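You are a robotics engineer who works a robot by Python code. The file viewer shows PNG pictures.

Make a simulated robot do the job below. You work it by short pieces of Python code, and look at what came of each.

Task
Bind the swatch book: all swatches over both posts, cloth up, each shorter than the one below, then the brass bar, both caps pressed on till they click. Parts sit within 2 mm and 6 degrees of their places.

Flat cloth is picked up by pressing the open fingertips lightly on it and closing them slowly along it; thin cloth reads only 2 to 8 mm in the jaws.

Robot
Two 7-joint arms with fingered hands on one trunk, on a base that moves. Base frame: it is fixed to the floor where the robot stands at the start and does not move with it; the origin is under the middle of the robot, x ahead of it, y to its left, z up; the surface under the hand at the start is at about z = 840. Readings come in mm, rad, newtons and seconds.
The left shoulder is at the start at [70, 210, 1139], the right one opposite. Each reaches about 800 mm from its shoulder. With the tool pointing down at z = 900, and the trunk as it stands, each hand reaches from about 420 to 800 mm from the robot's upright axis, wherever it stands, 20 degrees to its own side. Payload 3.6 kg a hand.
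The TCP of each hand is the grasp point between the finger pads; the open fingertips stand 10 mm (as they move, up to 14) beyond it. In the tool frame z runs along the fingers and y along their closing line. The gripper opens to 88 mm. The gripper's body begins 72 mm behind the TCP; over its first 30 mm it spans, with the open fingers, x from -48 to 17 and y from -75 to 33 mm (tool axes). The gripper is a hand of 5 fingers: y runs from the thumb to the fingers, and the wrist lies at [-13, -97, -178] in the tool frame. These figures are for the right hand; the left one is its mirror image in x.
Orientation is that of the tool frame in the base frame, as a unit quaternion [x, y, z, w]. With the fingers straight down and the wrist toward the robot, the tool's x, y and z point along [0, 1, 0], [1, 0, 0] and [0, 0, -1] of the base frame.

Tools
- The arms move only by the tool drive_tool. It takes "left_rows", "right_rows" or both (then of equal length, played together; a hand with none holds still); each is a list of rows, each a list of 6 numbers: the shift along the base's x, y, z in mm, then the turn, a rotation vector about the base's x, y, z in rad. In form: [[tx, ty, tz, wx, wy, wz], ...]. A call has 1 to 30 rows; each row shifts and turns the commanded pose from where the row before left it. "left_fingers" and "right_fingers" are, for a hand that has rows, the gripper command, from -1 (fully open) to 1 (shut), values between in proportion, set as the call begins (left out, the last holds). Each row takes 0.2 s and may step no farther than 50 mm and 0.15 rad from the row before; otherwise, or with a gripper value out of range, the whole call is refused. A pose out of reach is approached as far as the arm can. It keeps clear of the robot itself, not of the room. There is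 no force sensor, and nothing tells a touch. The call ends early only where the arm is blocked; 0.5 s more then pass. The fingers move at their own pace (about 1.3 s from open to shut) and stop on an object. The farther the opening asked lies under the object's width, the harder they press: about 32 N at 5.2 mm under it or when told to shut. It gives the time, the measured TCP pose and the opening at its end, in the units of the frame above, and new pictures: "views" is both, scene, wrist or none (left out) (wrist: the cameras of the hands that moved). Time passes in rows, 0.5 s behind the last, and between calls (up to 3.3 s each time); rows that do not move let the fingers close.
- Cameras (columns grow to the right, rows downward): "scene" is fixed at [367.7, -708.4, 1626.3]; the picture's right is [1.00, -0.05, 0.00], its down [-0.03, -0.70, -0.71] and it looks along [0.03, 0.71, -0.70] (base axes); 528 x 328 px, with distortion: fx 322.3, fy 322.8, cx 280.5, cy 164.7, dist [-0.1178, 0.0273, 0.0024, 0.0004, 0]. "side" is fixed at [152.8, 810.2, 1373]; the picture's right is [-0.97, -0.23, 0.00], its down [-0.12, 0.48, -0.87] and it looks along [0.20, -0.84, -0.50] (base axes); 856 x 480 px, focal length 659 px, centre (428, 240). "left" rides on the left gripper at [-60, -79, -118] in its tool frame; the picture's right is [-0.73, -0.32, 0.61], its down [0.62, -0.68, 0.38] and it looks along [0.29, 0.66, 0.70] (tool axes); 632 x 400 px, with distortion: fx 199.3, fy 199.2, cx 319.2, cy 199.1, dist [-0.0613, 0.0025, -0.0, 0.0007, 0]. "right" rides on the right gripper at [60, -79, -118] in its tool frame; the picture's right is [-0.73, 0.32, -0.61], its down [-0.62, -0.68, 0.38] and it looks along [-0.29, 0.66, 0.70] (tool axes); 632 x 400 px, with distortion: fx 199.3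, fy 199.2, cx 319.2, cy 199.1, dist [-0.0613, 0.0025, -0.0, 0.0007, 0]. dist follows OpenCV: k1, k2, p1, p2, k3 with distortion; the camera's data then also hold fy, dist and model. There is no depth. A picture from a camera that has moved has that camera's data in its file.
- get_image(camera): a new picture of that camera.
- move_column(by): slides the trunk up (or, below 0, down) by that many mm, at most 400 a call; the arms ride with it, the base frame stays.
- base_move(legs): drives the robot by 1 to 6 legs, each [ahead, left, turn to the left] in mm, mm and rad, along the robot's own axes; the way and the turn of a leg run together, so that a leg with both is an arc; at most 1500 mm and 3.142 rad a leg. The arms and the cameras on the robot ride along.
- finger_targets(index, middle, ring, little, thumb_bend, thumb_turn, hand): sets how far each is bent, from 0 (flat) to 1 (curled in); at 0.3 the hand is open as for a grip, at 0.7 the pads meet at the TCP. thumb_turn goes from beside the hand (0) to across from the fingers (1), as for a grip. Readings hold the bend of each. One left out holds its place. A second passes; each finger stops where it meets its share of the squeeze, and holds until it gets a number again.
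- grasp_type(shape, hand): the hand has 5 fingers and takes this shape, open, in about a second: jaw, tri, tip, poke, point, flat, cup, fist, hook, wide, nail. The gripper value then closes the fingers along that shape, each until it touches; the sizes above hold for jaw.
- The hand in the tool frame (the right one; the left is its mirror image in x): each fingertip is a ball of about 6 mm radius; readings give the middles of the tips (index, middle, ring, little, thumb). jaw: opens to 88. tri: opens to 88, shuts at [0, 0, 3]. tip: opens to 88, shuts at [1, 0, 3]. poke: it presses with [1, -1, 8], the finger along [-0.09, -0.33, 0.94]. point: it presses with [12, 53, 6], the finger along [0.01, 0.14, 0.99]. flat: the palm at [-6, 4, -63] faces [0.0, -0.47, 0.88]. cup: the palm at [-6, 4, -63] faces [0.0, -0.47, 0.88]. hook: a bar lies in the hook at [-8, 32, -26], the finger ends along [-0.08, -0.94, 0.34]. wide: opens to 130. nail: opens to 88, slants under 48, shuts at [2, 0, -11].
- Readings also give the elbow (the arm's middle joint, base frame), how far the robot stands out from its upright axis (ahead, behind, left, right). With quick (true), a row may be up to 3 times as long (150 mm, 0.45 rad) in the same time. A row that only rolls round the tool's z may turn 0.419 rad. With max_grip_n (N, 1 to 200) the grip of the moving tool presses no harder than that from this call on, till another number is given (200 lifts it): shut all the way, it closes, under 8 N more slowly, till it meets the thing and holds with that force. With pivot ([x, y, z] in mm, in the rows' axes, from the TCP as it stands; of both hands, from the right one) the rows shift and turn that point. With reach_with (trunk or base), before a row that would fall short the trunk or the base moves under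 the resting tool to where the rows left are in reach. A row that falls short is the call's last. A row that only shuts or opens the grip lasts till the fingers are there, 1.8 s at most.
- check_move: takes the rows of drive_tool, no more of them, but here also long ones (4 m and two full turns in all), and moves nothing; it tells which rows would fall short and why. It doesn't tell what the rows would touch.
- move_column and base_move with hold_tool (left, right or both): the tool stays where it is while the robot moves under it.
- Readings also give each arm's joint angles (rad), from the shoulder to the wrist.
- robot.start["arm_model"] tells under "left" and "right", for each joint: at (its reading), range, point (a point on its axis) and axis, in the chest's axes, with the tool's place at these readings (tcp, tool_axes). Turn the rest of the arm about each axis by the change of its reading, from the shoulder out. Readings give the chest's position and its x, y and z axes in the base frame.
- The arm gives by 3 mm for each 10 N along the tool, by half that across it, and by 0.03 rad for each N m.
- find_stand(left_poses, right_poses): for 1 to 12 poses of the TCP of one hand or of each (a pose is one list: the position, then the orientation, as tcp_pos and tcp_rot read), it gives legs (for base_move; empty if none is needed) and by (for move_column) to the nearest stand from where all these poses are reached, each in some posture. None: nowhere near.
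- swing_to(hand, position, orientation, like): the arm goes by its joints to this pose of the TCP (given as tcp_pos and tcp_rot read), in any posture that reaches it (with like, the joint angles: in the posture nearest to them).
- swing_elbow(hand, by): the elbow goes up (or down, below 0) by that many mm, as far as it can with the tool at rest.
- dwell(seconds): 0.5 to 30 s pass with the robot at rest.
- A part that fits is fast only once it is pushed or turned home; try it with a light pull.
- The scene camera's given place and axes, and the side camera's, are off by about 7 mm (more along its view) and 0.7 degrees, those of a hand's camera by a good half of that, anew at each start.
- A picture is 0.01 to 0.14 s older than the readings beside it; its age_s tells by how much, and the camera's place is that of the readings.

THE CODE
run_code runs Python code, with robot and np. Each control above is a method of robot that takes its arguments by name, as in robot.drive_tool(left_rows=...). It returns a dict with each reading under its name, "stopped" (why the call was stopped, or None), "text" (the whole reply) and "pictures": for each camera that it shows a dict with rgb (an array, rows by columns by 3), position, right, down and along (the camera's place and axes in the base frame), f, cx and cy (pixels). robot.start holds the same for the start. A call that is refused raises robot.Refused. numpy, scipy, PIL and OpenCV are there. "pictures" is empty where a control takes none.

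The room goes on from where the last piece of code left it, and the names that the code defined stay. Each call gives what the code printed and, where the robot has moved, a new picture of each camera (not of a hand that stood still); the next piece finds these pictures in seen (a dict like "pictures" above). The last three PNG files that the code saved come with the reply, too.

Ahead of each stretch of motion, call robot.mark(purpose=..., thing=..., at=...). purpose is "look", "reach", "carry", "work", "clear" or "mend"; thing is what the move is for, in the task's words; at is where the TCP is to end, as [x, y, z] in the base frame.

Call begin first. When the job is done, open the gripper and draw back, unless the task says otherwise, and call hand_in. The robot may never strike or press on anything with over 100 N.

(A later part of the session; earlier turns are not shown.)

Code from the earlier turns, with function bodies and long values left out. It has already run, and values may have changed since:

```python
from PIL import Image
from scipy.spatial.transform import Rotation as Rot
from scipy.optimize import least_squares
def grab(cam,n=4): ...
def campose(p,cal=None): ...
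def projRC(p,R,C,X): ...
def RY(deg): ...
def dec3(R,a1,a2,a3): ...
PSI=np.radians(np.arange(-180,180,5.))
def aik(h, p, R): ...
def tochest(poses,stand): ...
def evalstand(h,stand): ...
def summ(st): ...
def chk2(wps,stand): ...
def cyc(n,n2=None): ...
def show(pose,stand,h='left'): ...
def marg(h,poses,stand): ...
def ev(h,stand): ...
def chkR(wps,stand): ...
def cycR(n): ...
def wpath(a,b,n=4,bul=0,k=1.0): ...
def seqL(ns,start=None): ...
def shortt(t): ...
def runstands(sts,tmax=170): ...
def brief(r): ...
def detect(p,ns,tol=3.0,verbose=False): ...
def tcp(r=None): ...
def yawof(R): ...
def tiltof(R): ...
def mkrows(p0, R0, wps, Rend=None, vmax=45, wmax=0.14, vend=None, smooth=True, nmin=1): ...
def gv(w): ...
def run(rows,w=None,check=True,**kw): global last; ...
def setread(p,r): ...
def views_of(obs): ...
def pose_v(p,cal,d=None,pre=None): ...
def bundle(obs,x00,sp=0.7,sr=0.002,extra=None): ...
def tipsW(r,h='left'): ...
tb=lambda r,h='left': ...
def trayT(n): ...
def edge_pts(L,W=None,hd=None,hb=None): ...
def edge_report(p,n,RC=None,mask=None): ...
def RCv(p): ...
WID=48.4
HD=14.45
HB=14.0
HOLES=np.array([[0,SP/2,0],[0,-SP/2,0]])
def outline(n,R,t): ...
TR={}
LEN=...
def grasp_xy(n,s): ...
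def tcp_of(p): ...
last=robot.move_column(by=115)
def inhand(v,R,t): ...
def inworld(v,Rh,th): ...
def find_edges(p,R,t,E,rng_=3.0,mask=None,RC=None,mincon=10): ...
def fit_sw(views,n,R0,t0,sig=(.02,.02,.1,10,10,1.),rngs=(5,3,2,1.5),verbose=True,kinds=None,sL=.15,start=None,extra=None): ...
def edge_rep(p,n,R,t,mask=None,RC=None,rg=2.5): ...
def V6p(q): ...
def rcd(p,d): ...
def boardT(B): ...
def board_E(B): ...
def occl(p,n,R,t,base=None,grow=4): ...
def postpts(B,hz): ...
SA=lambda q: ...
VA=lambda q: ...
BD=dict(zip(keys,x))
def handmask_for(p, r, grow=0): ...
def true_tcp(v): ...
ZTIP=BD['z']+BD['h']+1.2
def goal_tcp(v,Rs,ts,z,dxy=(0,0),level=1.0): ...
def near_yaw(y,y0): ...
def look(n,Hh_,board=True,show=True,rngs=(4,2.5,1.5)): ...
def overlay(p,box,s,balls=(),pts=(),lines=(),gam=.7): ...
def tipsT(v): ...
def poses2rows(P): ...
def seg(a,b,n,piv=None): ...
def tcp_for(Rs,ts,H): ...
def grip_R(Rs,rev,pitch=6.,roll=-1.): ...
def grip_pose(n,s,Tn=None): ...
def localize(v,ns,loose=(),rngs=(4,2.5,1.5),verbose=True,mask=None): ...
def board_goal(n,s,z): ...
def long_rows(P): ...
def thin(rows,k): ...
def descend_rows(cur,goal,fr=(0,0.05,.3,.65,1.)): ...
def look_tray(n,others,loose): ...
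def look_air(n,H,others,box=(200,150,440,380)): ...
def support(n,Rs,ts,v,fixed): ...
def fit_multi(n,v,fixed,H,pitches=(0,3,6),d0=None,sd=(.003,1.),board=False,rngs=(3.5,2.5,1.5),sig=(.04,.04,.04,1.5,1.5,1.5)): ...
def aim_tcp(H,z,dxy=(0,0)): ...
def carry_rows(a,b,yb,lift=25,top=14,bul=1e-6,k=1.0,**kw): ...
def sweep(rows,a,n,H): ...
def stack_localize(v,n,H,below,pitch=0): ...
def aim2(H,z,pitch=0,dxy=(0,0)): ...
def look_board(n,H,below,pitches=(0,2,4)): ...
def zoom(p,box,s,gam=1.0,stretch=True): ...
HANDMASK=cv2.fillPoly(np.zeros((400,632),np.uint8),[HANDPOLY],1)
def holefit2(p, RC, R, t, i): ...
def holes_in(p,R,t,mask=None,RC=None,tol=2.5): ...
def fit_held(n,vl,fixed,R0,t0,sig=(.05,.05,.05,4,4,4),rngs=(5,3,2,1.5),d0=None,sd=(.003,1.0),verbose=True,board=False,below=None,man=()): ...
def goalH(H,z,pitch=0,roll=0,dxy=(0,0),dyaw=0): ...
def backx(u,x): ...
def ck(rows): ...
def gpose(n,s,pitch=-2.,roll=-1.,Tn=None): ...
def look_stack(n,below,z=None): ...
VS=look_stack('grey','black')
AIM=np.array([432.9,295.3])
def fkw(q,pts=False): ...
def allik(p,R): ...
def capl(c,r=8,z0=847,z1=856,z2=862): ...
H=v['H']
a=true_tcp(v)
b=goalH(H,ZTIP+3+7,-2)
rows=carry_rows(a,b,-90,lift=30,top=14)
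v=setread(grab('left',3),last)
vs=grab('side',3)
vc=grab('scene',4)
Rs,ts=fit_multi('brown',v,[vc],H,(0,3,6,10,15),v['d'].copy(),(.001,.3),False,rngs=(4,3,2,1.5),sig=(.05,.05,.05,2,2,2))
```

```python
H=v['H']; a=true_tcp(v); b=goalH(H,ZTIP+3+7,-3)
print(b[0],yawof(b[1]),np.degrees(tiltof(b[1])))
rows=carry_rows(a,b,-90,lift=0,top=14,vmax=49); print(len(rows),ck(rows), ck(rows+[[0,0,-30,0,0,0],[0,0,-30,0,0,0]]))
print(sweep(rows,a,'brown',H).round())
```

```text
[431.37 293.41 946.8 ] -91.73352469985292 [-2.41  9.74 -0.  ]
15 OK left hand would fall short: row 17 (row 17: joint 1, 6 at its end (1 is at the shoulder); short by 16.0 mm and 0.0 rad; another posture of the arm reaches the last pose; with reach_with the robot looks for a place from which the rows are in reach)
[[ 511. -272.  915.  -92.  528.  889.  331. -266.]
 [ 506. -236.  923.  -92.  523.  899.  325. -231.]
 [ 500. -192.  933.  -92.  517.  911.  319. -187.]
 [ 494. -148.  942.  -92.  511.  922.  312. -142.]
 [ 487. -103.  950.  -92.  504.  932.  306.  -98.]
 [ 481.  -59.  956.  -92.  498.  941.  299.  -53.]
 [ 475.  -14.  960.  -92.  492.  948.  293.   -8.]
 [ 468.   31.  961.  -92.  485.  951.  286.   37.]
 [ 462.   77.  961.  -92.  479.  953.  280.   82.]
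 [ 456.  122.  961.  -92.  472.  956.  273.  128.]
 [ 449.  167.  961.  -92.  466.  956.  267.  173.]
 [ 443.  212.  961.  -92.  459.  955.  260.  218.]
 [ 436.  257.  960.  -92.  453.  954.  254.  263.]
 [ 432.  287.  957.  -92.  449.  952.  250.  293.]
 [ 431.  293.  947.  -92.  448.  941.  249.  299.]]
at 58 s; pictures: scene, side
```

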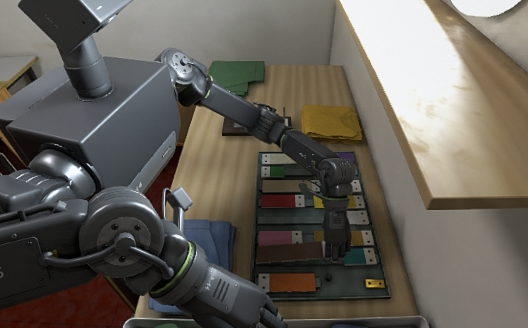

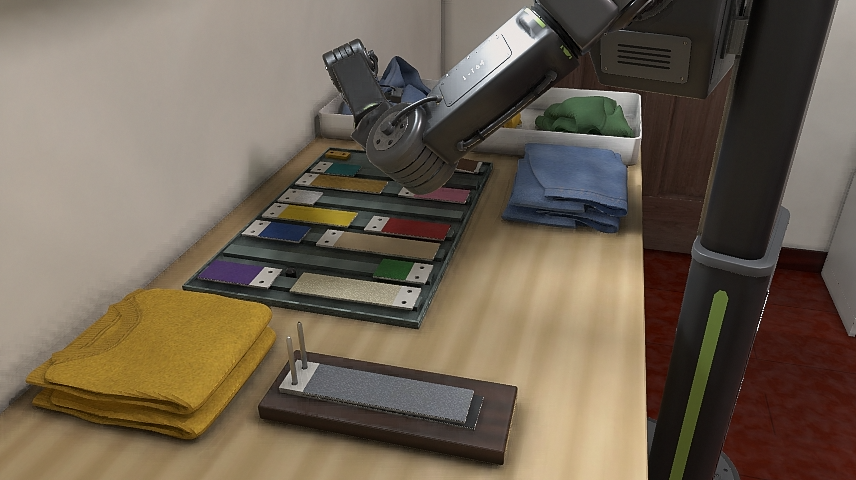

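```python
def room(p,R,dz=0):
    q,mg,el=allik(p-[0,0,dz],R); out=[]
    for k in (0,2):
        i=np.where(mg[k]>0.0)[0]; i=i[PSI[i]<0]
        if len(i): out.append('psi %.2f..%.2f q1 %.2f..%.2f q2 %.2f'%(PSI[i[0]],PSI[i[-1]],q[k,i[0],0],q[k,i[-1],0],q[k,i[0],1]))
    return out
for dz in (0,50,100):
  for ty in (0,5,10,15,20):
    for z in (947,890):
        R=Rot.from_euler('y',ty,degrees=True).as_matrix()@RY(-91.5)
        print(dz,ty,z,room(np.array([431,294,z]),R,dz))
```

```text
0 0 947 ['psi -1.22..-0.09 q1 1.63..-0.67 q2 1.79', 'psi -0.52..-0.09 q1 2.96..2.47 q2 1.29']
0 0 890 ['psi -0.96..-0.09 q1 1.71..-0.99 q2 1.66', 'psi -1.31..-0.61 q1 -0.83..2.73 q2 1.32']
0 5 947 ['psi -1.05..-0.09 q1 1.11..-0.76 q2 1.70', 'psi -0.61..-0.09 q1 2.93..2.38 q2 1.34']
0 5 890 ['psi -0.87..-0.09 q1 1.74..-1.11 q2 1.58', 'psi -1.13..-0.96 q1 -0.71..-0.86 q2 1.43']
0 10 947 ['psi -0.79..-0.09 q1 -0.17..-0.87 q2 1.71']
0 10 890 ['psi -0.87..-0.79 q1 0.95..1.53 q2 1.52']
0 15 947 []
0 15 890 []
0 20 947 []
0 20 890 []
50 0 947 ['psi -1.13..-0.09 q1 2.02..-0.94 q2 1.74', 'psi -1.31..-0.61 q1 -0.89..2.83 q2 1.32']
50 0 890 ['psi -1.40..-0.52 q1 -0.42..1.43 q2 1.23']
50 5 947 ['psi -0.87..-0.09 q1 0.81..-1.06 q2 1.59', 'psi -1.13..-1.05 q1 -0.83..-0.95 q2 1.44']
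50 5 890 ['psi -1.13..-0.52 q1 -0.11..1.27 q2 1.35']
50 10 947 ['psi -0.61..-0.26 q1 -1.10..-1.13 q2 1.72', 'psi -0.87..-0.87 q1 1.23..1.23 q2 1.53']
50 10 890 ['psi -0.87..-0.44 q1 0.54..1.23 q2 1.37']
50 15 947 []
50 15 890 []
50 20 947 []
50 20 890 []
100 0 947 ['psi -0.87..-0.87 q1 2.96..2.96 q2 1.66', 'psi -1.40..-0.61 q1 -0.46..1.38 q2 1.24']
100 0 890 ['psi -1.40..-0.17 q1 -0.09..1.06 q2 1.15']
100 5 947 ['psi -1.13..-0.52 q1 -0.17..1.39 q2 1.36']
100 5 890 ['psi -1.05..-0.09 q1 0.27..1.01 q2 1.21']
100 10 947 ['psi -0.87..-0.44 q1 0.56..1.33 q2 1.39']
100 10 890 []
100 15 947 []
100 15 890 []
100 20 947 []
100 20 890 []
at 58 s; pictures: none, as the robot has not moved
```

```python
for pt in (3,1,-1):
  for rl in (0,2,4):
    b=goalH(H,ZTIP+3+7,pt,rl); rows=carry_rows(a,b,-90,lift=0,top=14,vmax=49)
    dn=[[0,0,-15,0,0,0]]*4; up=[[0,0,35,0,0,0]]*2; g2=gpose('tan',2,-7); nx=poses2rows([(b[0]+[0,0,10],b[1])]+seg((b[0]+[0,0,10],b[1]),g2,6))
    print(pt,rl,np.degrees(tiltof(b[1]))[:2].round(1),ck(rows+dn+up+nx)[:150])
```

```text
3 0 [-2.5  3.7] OK
3 2 [-0.5  3.7] OK
3 4 [1.4 3.7] OK
1 0 [-2.5  5.7] OK
1 2 [-0.5  5.7] OK
1 4 [1.5 5.7] OK
-1 0 [-2.5  7.7] left hand would fall short: row 19, 27 (row 19: joint 1 at its end (1 is at the shoulder); short by 9.0 mm and 0.0 rad; another posture of the arm rea
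-1 2 [-0.5  7.7] OK
-1 4 [1.5 7.7] OK
at 58 s; pictures: scene, side
```

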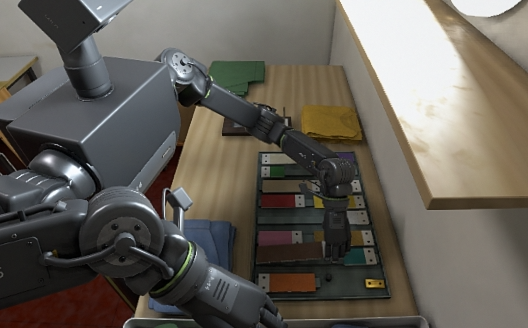

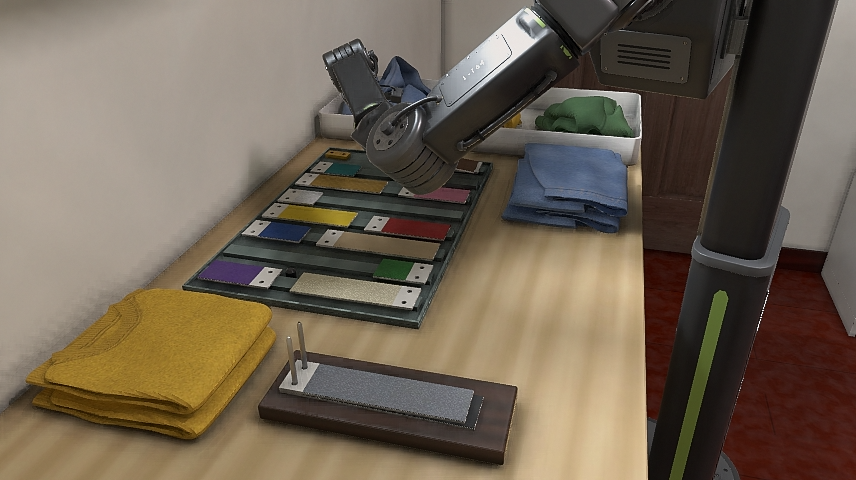

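```python
b=goalH(H,ZTIP+3+7,1.7,1.0); rows=carry_rows(a,b,-90,lift=0,top=14,vmax=49)
run(rows)
def look_board(n,H,below,pitches=(0,2,4)):
    v=setread(grab('left',3),last); vs=grab('side',3); vc=grab('scene',5); v['vs']=vs; v['vc']=vc
    v['d']=np.r_[0,0,0,(np.array(last['left_tcp_pos'])-tcp_of(v)[0])*.5]
    Rs,ts=fit_multi(n,v,[vs,vc],H,pitches,v['d'],(.003,1.5),True,rngs=(4,3,2,1.5),sig=(.04,.04,.04,2,2,2))
    c=ts-Rs[:,2]*1.5; print('   off aim',c[:2]-AIM,'height of underside over tips %.1f'%(ts[2]-3-ZTIP),'yaw err %.2f'%(np.degrees(np.arctan2(Rs[1,0],Rs[0,0])-BD['yaw'])))
    show_board(n,v,below); return v
def show_board(n,v,below):
    Rs,ts=v['sw']; vs=v['vs']
    ln=outline(n,Rs,ts); pl=[np.linspace(a,b,5) for a,b in zip(postpts(BD,TR[below][1][2]-BD['z']),postpts(BD,BD['h']+1.2))]
    Image.fromarray(np.hstack([overlay(v,(270,170,450,330),5,lines=ln+pl+outline(below,*TR[below])),overlay(vs,(262,300,362,400),8,lines=ln+pl)])).save('a.png')
v=look_board('brown',H,'grey',pitches=(0,3,6,10)); VR6=v; print(last['left_fingertips'])
```

```text
t 62.7 None [433.5 292.3 946.1] yaw -91.84 tilt [-1.76  4.73] w 39.6 q [ 0.07  1.73 -0.9   1.15 -0.39  1.35  0.92] el [ 246.  280. 1282.] chest 1253.6
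brown score 89 (start 6) t [435.75 295.28 941.58] yaw -2.29 head up 7.32 roll 0.07 d [ 0.02  0.07 -0.03] [0.88 2.92 0.02]
   tcp in swatch frame [-2.22  1.53  3.3 ] pitch in hand -12.15 tips [[-7.6, -24.8, 2.3], [6.1, -25.8, -1.2], [21.2, -25.3, -0.4], [35.2, -26.4, 6.9], [-3.0, 28.2, 0.9]]
   off aim [ 3.04 -0.03] height of underside over tips 3.7 yaw err -1.06
[[-5.1, 26.2, 3.0], [9.0, 27.3, 3.6], [23.6, 26.9, -0.4], [35.7, 28.4, -10.4], [-0.2, -26.7, 1.6]]
at 63 s; pictures: scene, left, side, a.png
```

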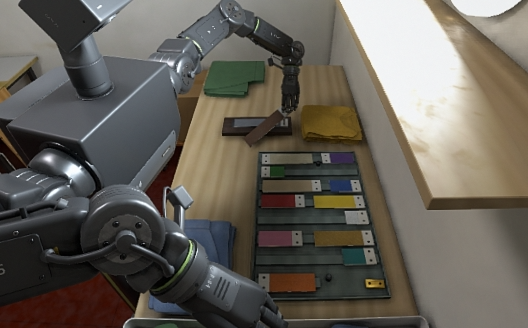

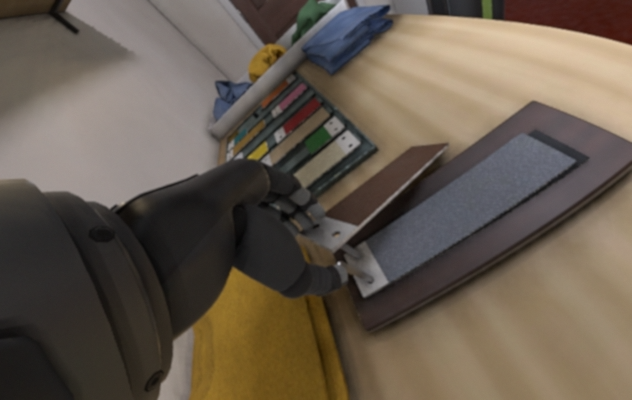

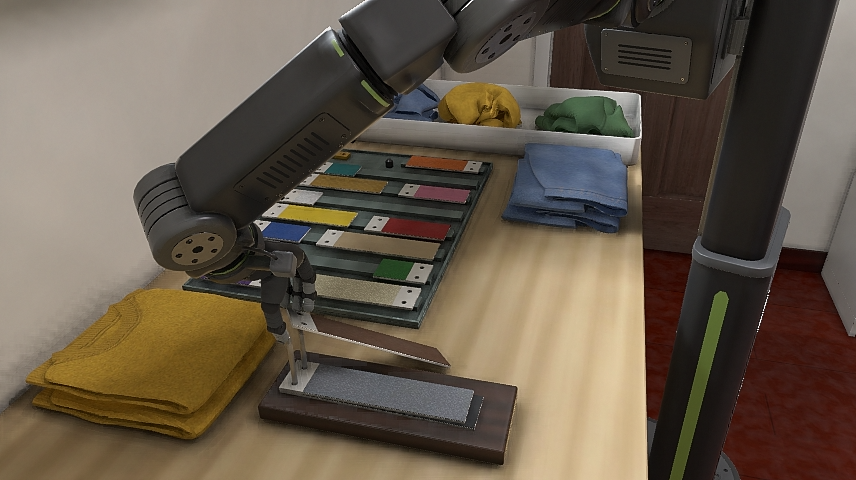

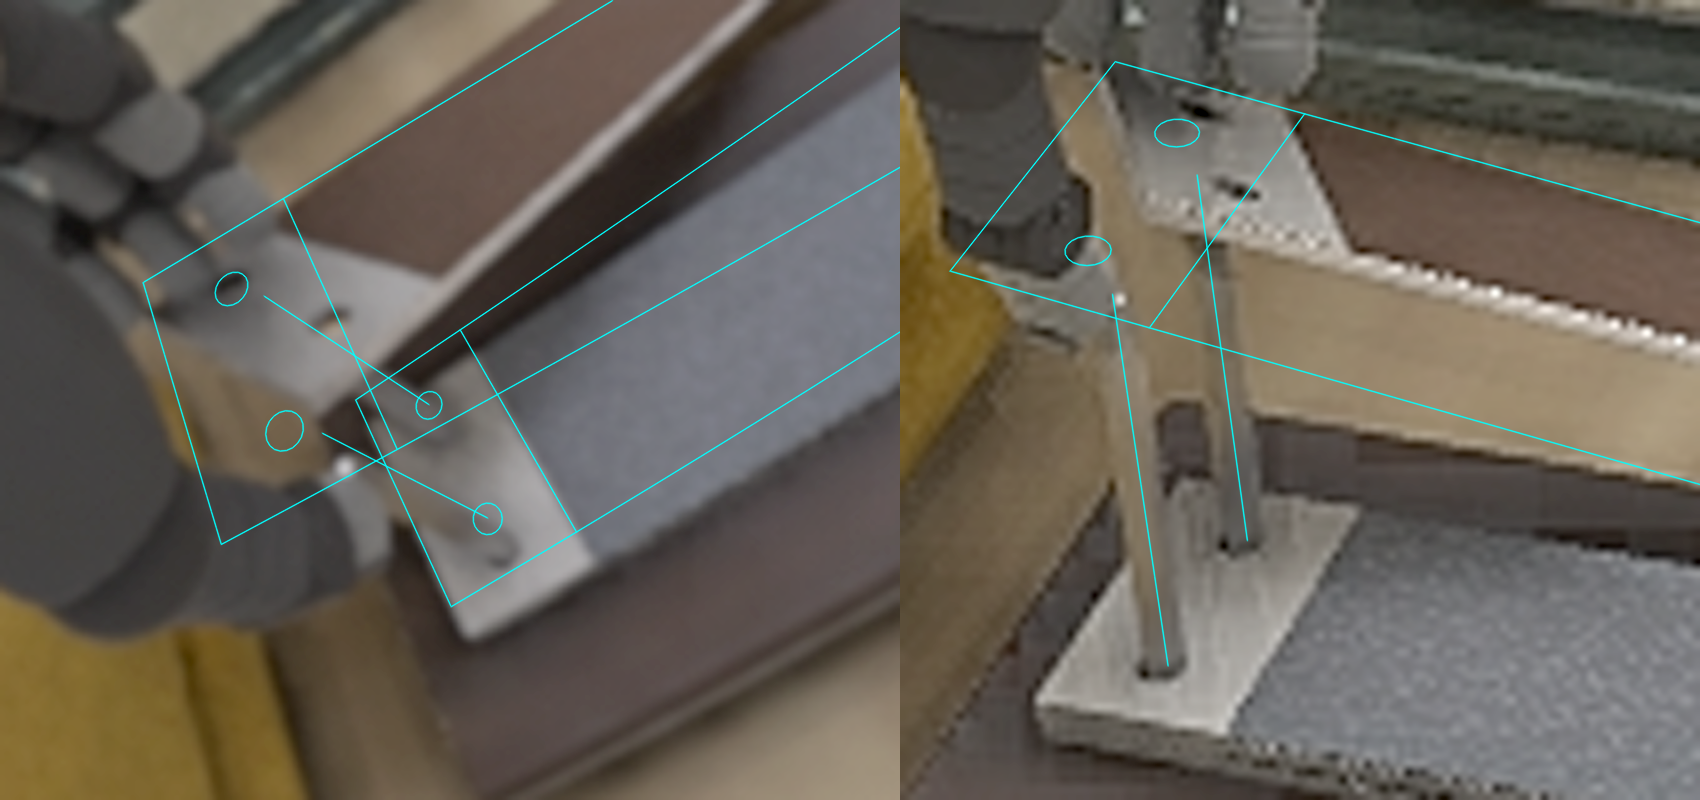

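```python
v=VR6; vs=v['vs']; vc=v['vc']
Image.fromarray(zoom(v,(260,110,480,340),6,.7)).save('a.png')
Image.fromarray(zoom(vs,(250,270,530,470),6,.8)).save('b.png')
Image.fromarray(zoom(vc,(215,80,315,160),14,.7)).save('c.png')
print(last['text'])
```

```text
t: 62.7
left_tcp_pos: [433.5, 292.3, 946.1]
left_tcp_rot: [0.999, -0.016, -0.041, 0.016]
left_gripper_width: 39.6
left_shape: jaw
left_bend: [0.52, 0.52, 0.53, 0.51, 0.53, 1.0]
left_fingertips: [[-5.1, 26.2, 3.0], [9.0, 27.3, 3.6], [23.6, 26.9, -0.4], [35.7, 28.4, -10.4], [-0.2, -26.7, 1.6]]
left_joint angles: [0.073, 1.73, -0.899, 1.15, -0.394, 1.354, 0.922]
left_elbow: [245.8, 279.7, 1281.9]
right_tcp_pos: [334.7, -565.1, 1213.4]
right_tcp_rot: [0.81, 0.587, 0.0, 0.0]
right_gripper_width: 87.7
right_shape: jaw
right_bend: [0.3, 0.3, 0.3, 0.3, 0.3, 0.97]
right_fingertips: [[4.8, 49.4, 2.4], [-9.0, 49.8, 3.3], [-23.1, 50.1, -0.1], [-36.6, 48.0, -16.5], [-0.5, -49.7, 0.7]]
right_joint angles: [-0.082, 2.159, 0.372, 2.276, 1.644, -0.965, 1.002]
right_elbow: [-32.0, -655.1, 1428.6]
left joints allow a turn about the tool's z of: [0.0, -3.316]
trunk travel left (down, up): [-790.0, 150.0]
robot x, y, heading: [5.2, -185.1, -0.317]
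stands out: [496.0, 267.0, 754.0, 537.0]
chest position: [5.7, -184.3, 1253.6]
chest axes: [[0.9507, -0.31, -0.0013], [0.31, 0.9507, -0.0009], [0.0015, 0.0004, 1.0]]
at 63 s; pictures: a.png, b.png, c.png
```

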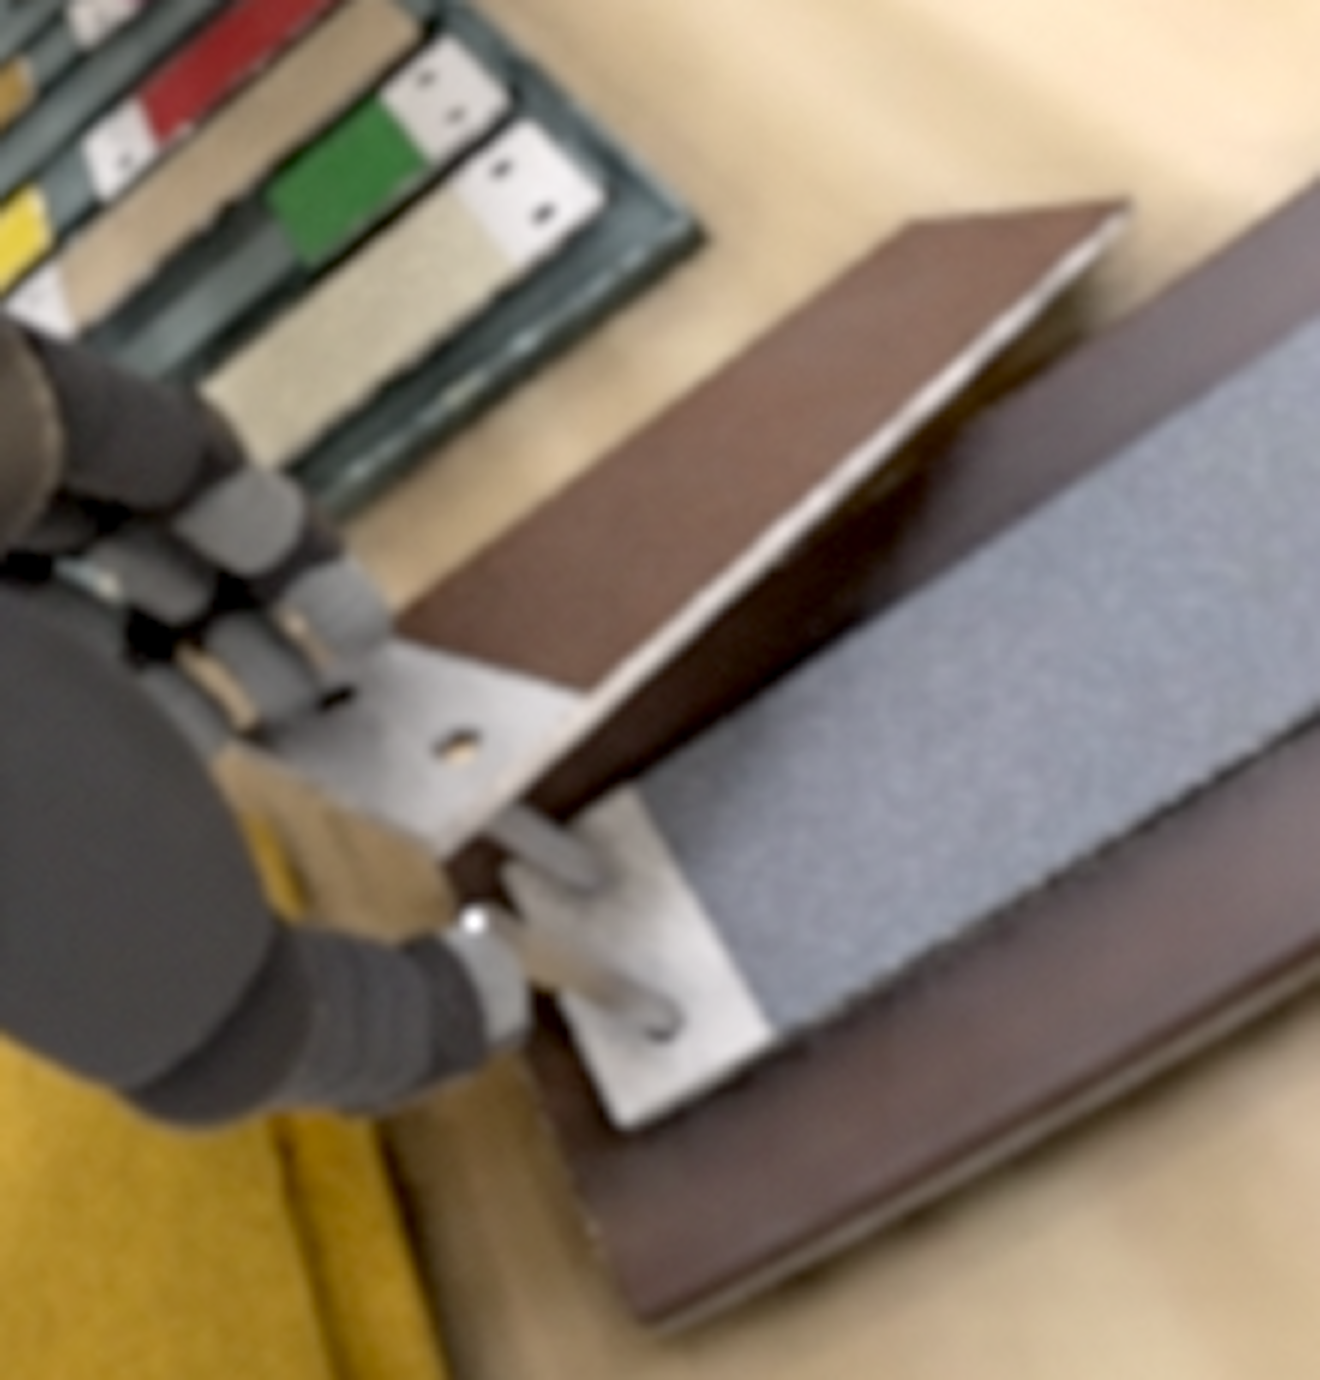

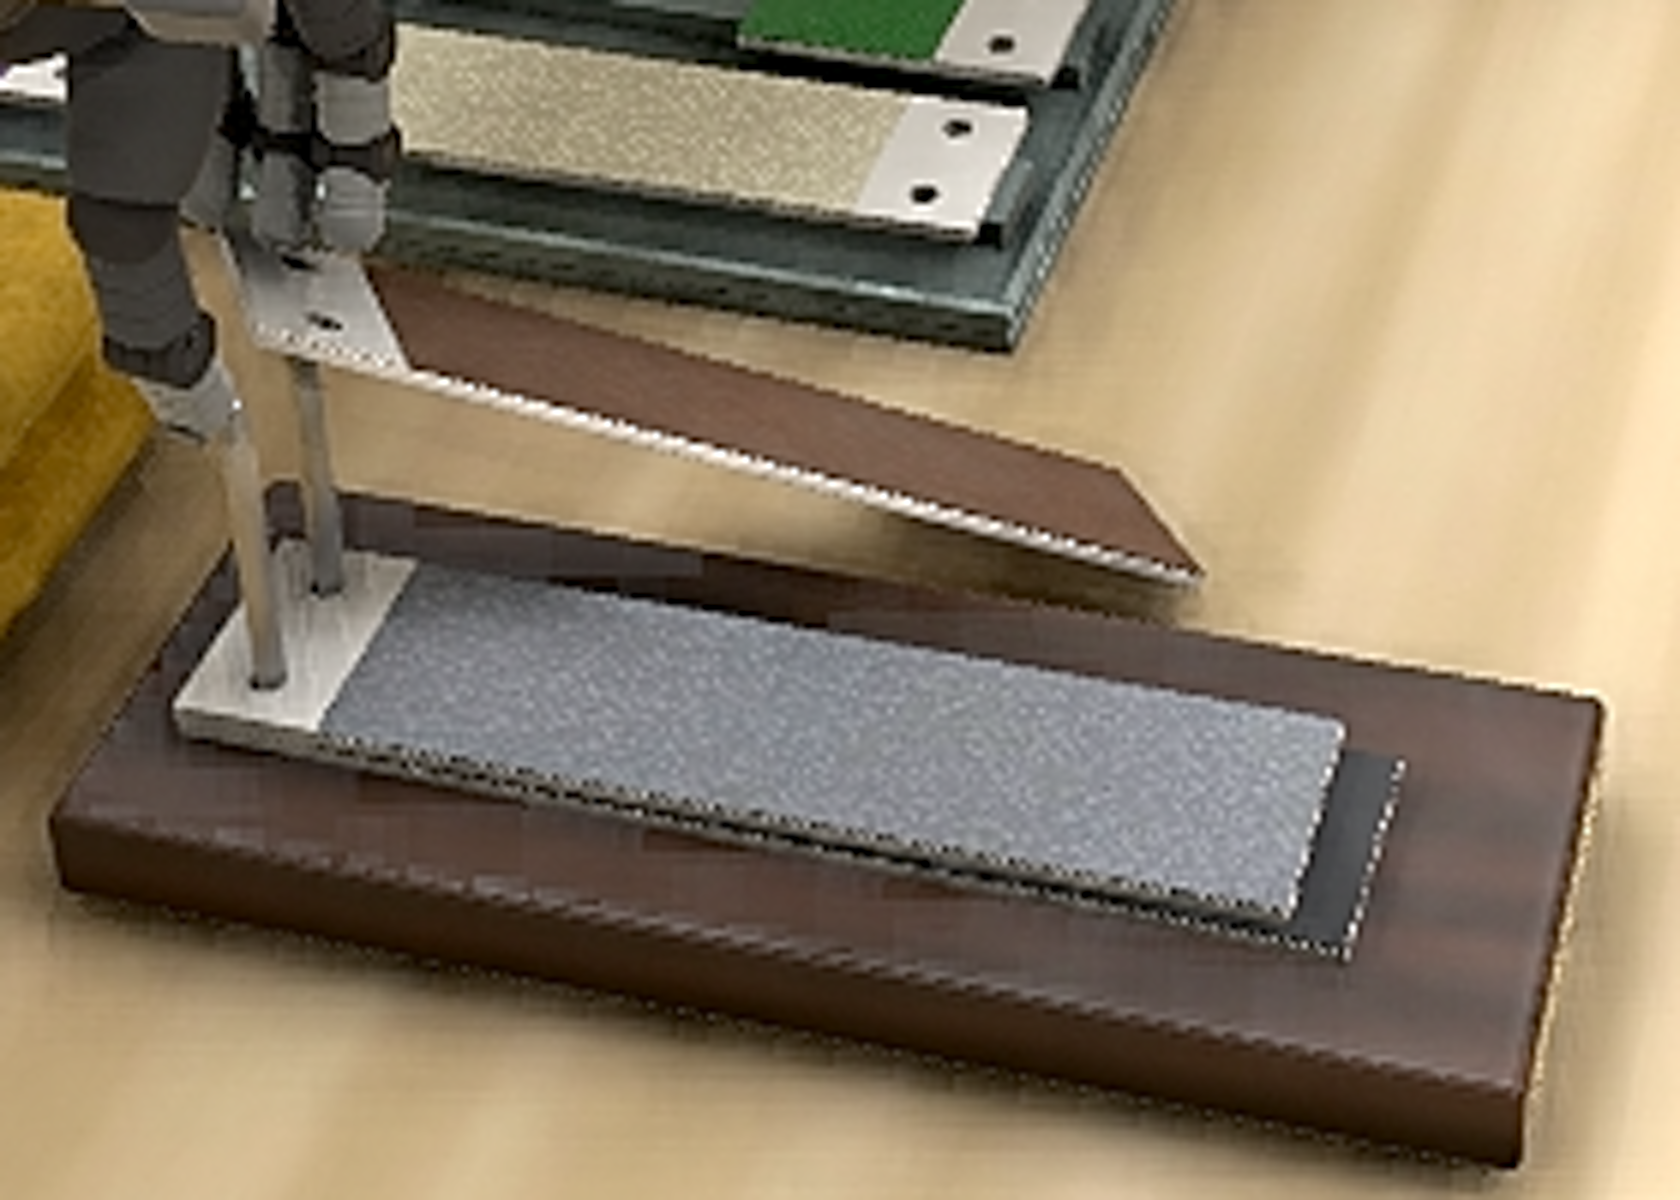

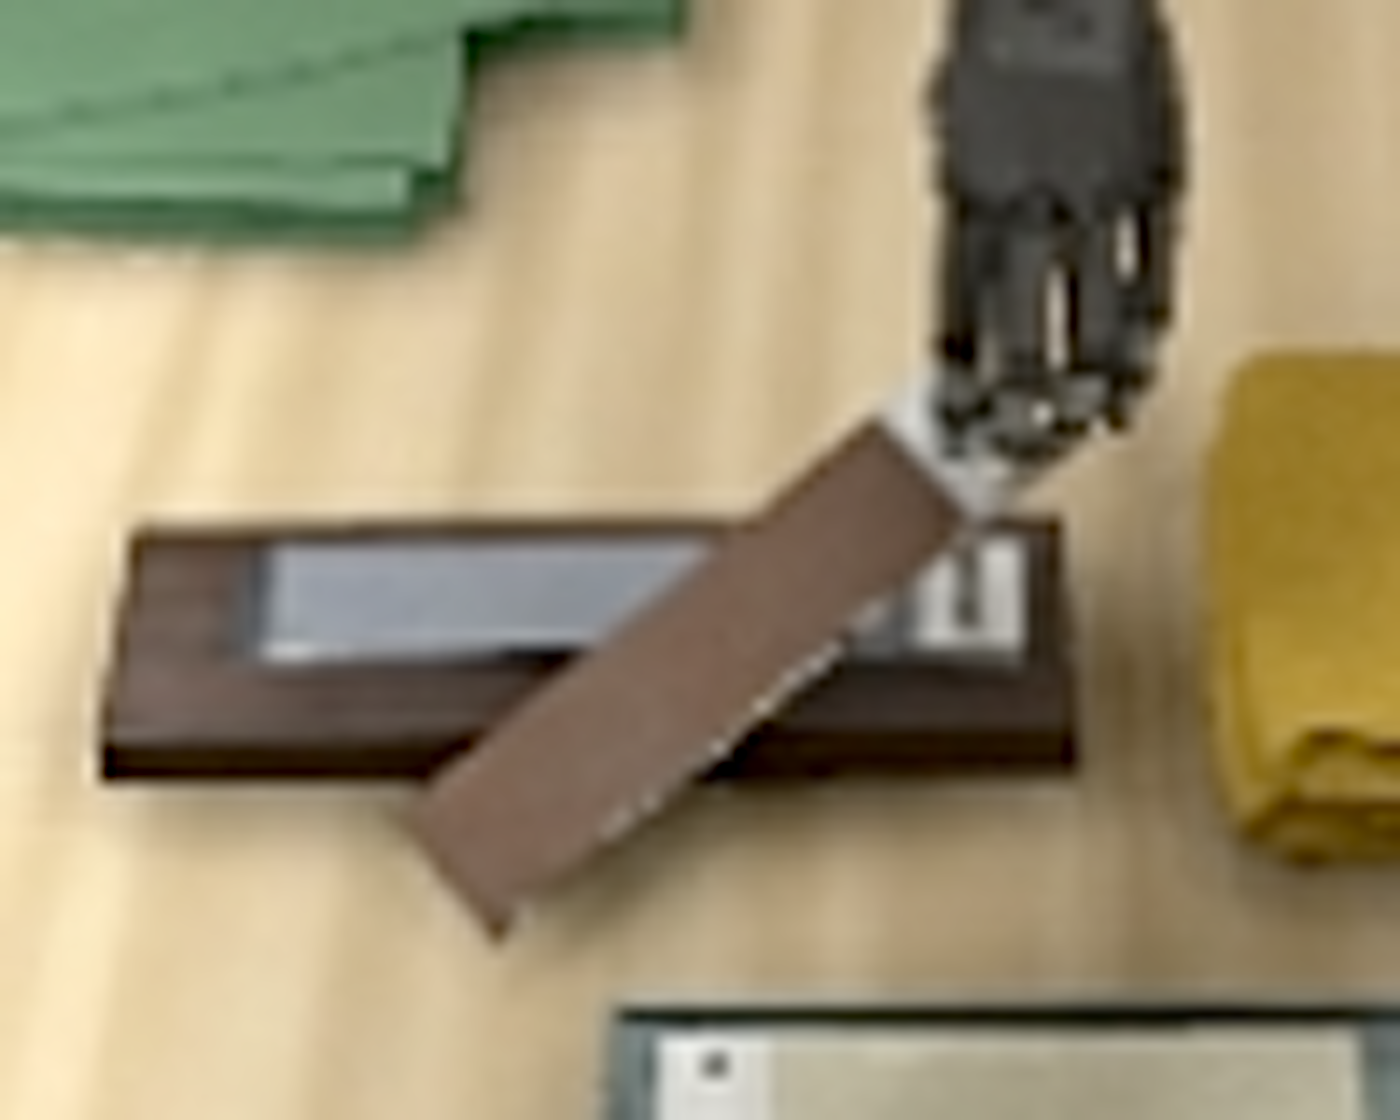

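```python
L=LEN['brown']; w2=WID/2
Z=lambda u,o,s:np.array(u)/s+o-.5
man=[(vs,(HD-L,w2,0),Z((1203,572),(250,270),6)),(vs,(HD-L,-w2,0),Z((1120,468),(250,270),6)),(vs,(-HB,w2,0),Z((408,366),(250,270),6)),(vs,HOLES[0],Z((325,322),(250,270),6)),(vs,HOLES[1],Z((297,262),(250,270),6)),
 (vc,(HD-L,w2,0),Z((408,820),(215,80),14)),(vc,(HD-L,-w2,0),Z((497,932),(215,80),14)),(vc,(-HB,w2,0),Z((878,420),(215,80),14)),(vc,(-HB,-w2,0),Z((968,512),(215,80),14)),
 (v,(HD-L,w2,0),Z((1128,203),(260,110),6)),(v,(HD-L,-w2,0),Z((912,222),(260,110),6)),(v,(-HB,w2,0),Z((588,692),(260,110),6)),(v,(-HB,-w2,0),Z((392,632),(260,110),6)),(v,HOLES[0],Z((458,745),(260,110),6)),(v,HOLES[1],Z((335,697),(260,110),6))]
Rg_,tg_=TR['grey']; Lg=LEN['grey']
stat=[(v,Rg_@[HD,w2,0]+tg_,Z((625,1125),(260,110),6)),(v,Rg_@[-HB,w2,0]+tg_,Z((775,1032),(260,110),6)),(v,Rg_@[-HB,-w2,0]+tg_,Z((635,787),(260,110),6)),(v,Rg_@[HD-Lg,w2,0]+tg_,np.array([577.,162])),(v,Rg_@[HD-Lg,-w2,0]+tg_,np.array([527.,134]))]
def f(x):
    R=Rot.from_rotvec(x[:3]).as_matrix(); t=x[3:6]; RC=rcd(v,x[6:]); r=[x[6:9]/.003,x[9:]/3]
    for p,X,u in man: r.append(projRC(p,*(RC if p is v else campose(p)),R@np.array(X)+t)-u)
    for p,X,u in stat: r.append(projRC(p,*RC,X)-u)
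    return np.concatenate(r)
so=least_squares(f,np.r_[0,-.4,.5,430,270,935,np.zeros(6)],x_scale=[.01]*3+[1]*3+[.01]*3+[1]*3); x=so.x
print(x.round(3),f(x)[6:].round(1))
Rs,ts=fit_held('brown',v,[vs,vc],Rot.from_rotvec(x[:3]).as_matrix(),x[3:6],sig=(.03,.03,.03,2,2,2),rngs=(2.5,2,1.5),d0=x[6:].copy(),sd=(.003,2),board=True)
v['sw']=(Rs,ts)
print('corners',(np.array([[HD,w2,-3],[HD,-w2,-3],[HD-L,w2,-3],[HD-L,-w2,-3]])@Rs.T+ts).round(1))
print('true tcp',true_tcp(v)[0],'tips world',tipsT(v).round(1),'tips in card',((tipsT(v)-ts)@Rs).round(1))
print('post tips in card',((postpts(BD,BD['h']+1.2)-ts)@Rs).round(1))
ln=outline('brown',Rs,ts); pl=[np.linspace(a,b,5) for a,b in zip(postpts(BD,TR['grey'][1][2]-BD['z']),postpts(BD,BD['h']+1.2))]
Image.fromarray(overlay(v,(260,110,600,340),5,[(X,5.5) for X in tipsT(v)],lines=ln+pl+outline('grey',*TR['grey']))).save('a.png')
Image.fromarray(overlay(vs,(250,270,530,470),6,[(X,5.5) for X in tipsT(v)],lines=ln+pl+outline('grey',*TR['grey']))).save('b.png')
d=np.abs(vs['avg']-VS['vs']['avg']).mean(2); Image.fromarray(np.clip(d[300:480,240:540]*4,0,255).astype(np.uint8)).resize((1500,900)).save('c.png')
```

```text
[  0.34  -0.44   0.53 431.53 277.12 935.89  -0.     0.     0.01   1.57  -3.46   2.28] [ 0.1 -0.2 -0.6 -0.2  0.1 -0.4  0.  -0.1  0.4  0.4 -1.1  0.6 -0.4  1.3 -0.1 -0.3  1.1  1.3  1.4 -0.3 -0.3  0.4  0.5  0.8 -3.7  0.3  0.5 -0.7  1.4  0.1  0.5
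  0.1  1.2  0.9  0.5 -0.2  1.  -0.4 -3.8 -1.1]
brown t [430.48 279.11 937.05] yaw 27.96 head up 28.85 roll 11.59 d [-0.13 -0.03  0.09] [ 0.53 -2.88  1.  ] sd [0.14 0.12 0.17 0.18 0.35 0.33] n [(152, 2), (153, 1), (90, 0)] static [59, 54] hole res [-0.2 -0.2  0.3 -0.   0.2  0.1]
corners [[429.2 305.9 946.3]
 [456.  266.8 936.6]
 [275.6 224.3 850.6]
 [302.4 185.2 840.8]]
true tcp [432.84 291.11 945.55] tips world [[426.7 265.  943.9]
 [440.6 263.4 942.2]
 [455.5 263.4 944.9]
 [468.4 261.8 953.9]
 [433.3 317.7 943.1]] tips in card [[ -5.4  -7.9  12.9]
 [  3.9 -17.3   7.9]
 [ 16.7 -24.9   5.6]
 [ 30.4 -31.5  10.1]
 [ 21.   30.8 -12.1]]
post tips in card [[ 13.6  21.9 -15.3]
 [  2.1   0.5  -3.8]]
at 63 s; pictures: a.png, b.png, c.png
```

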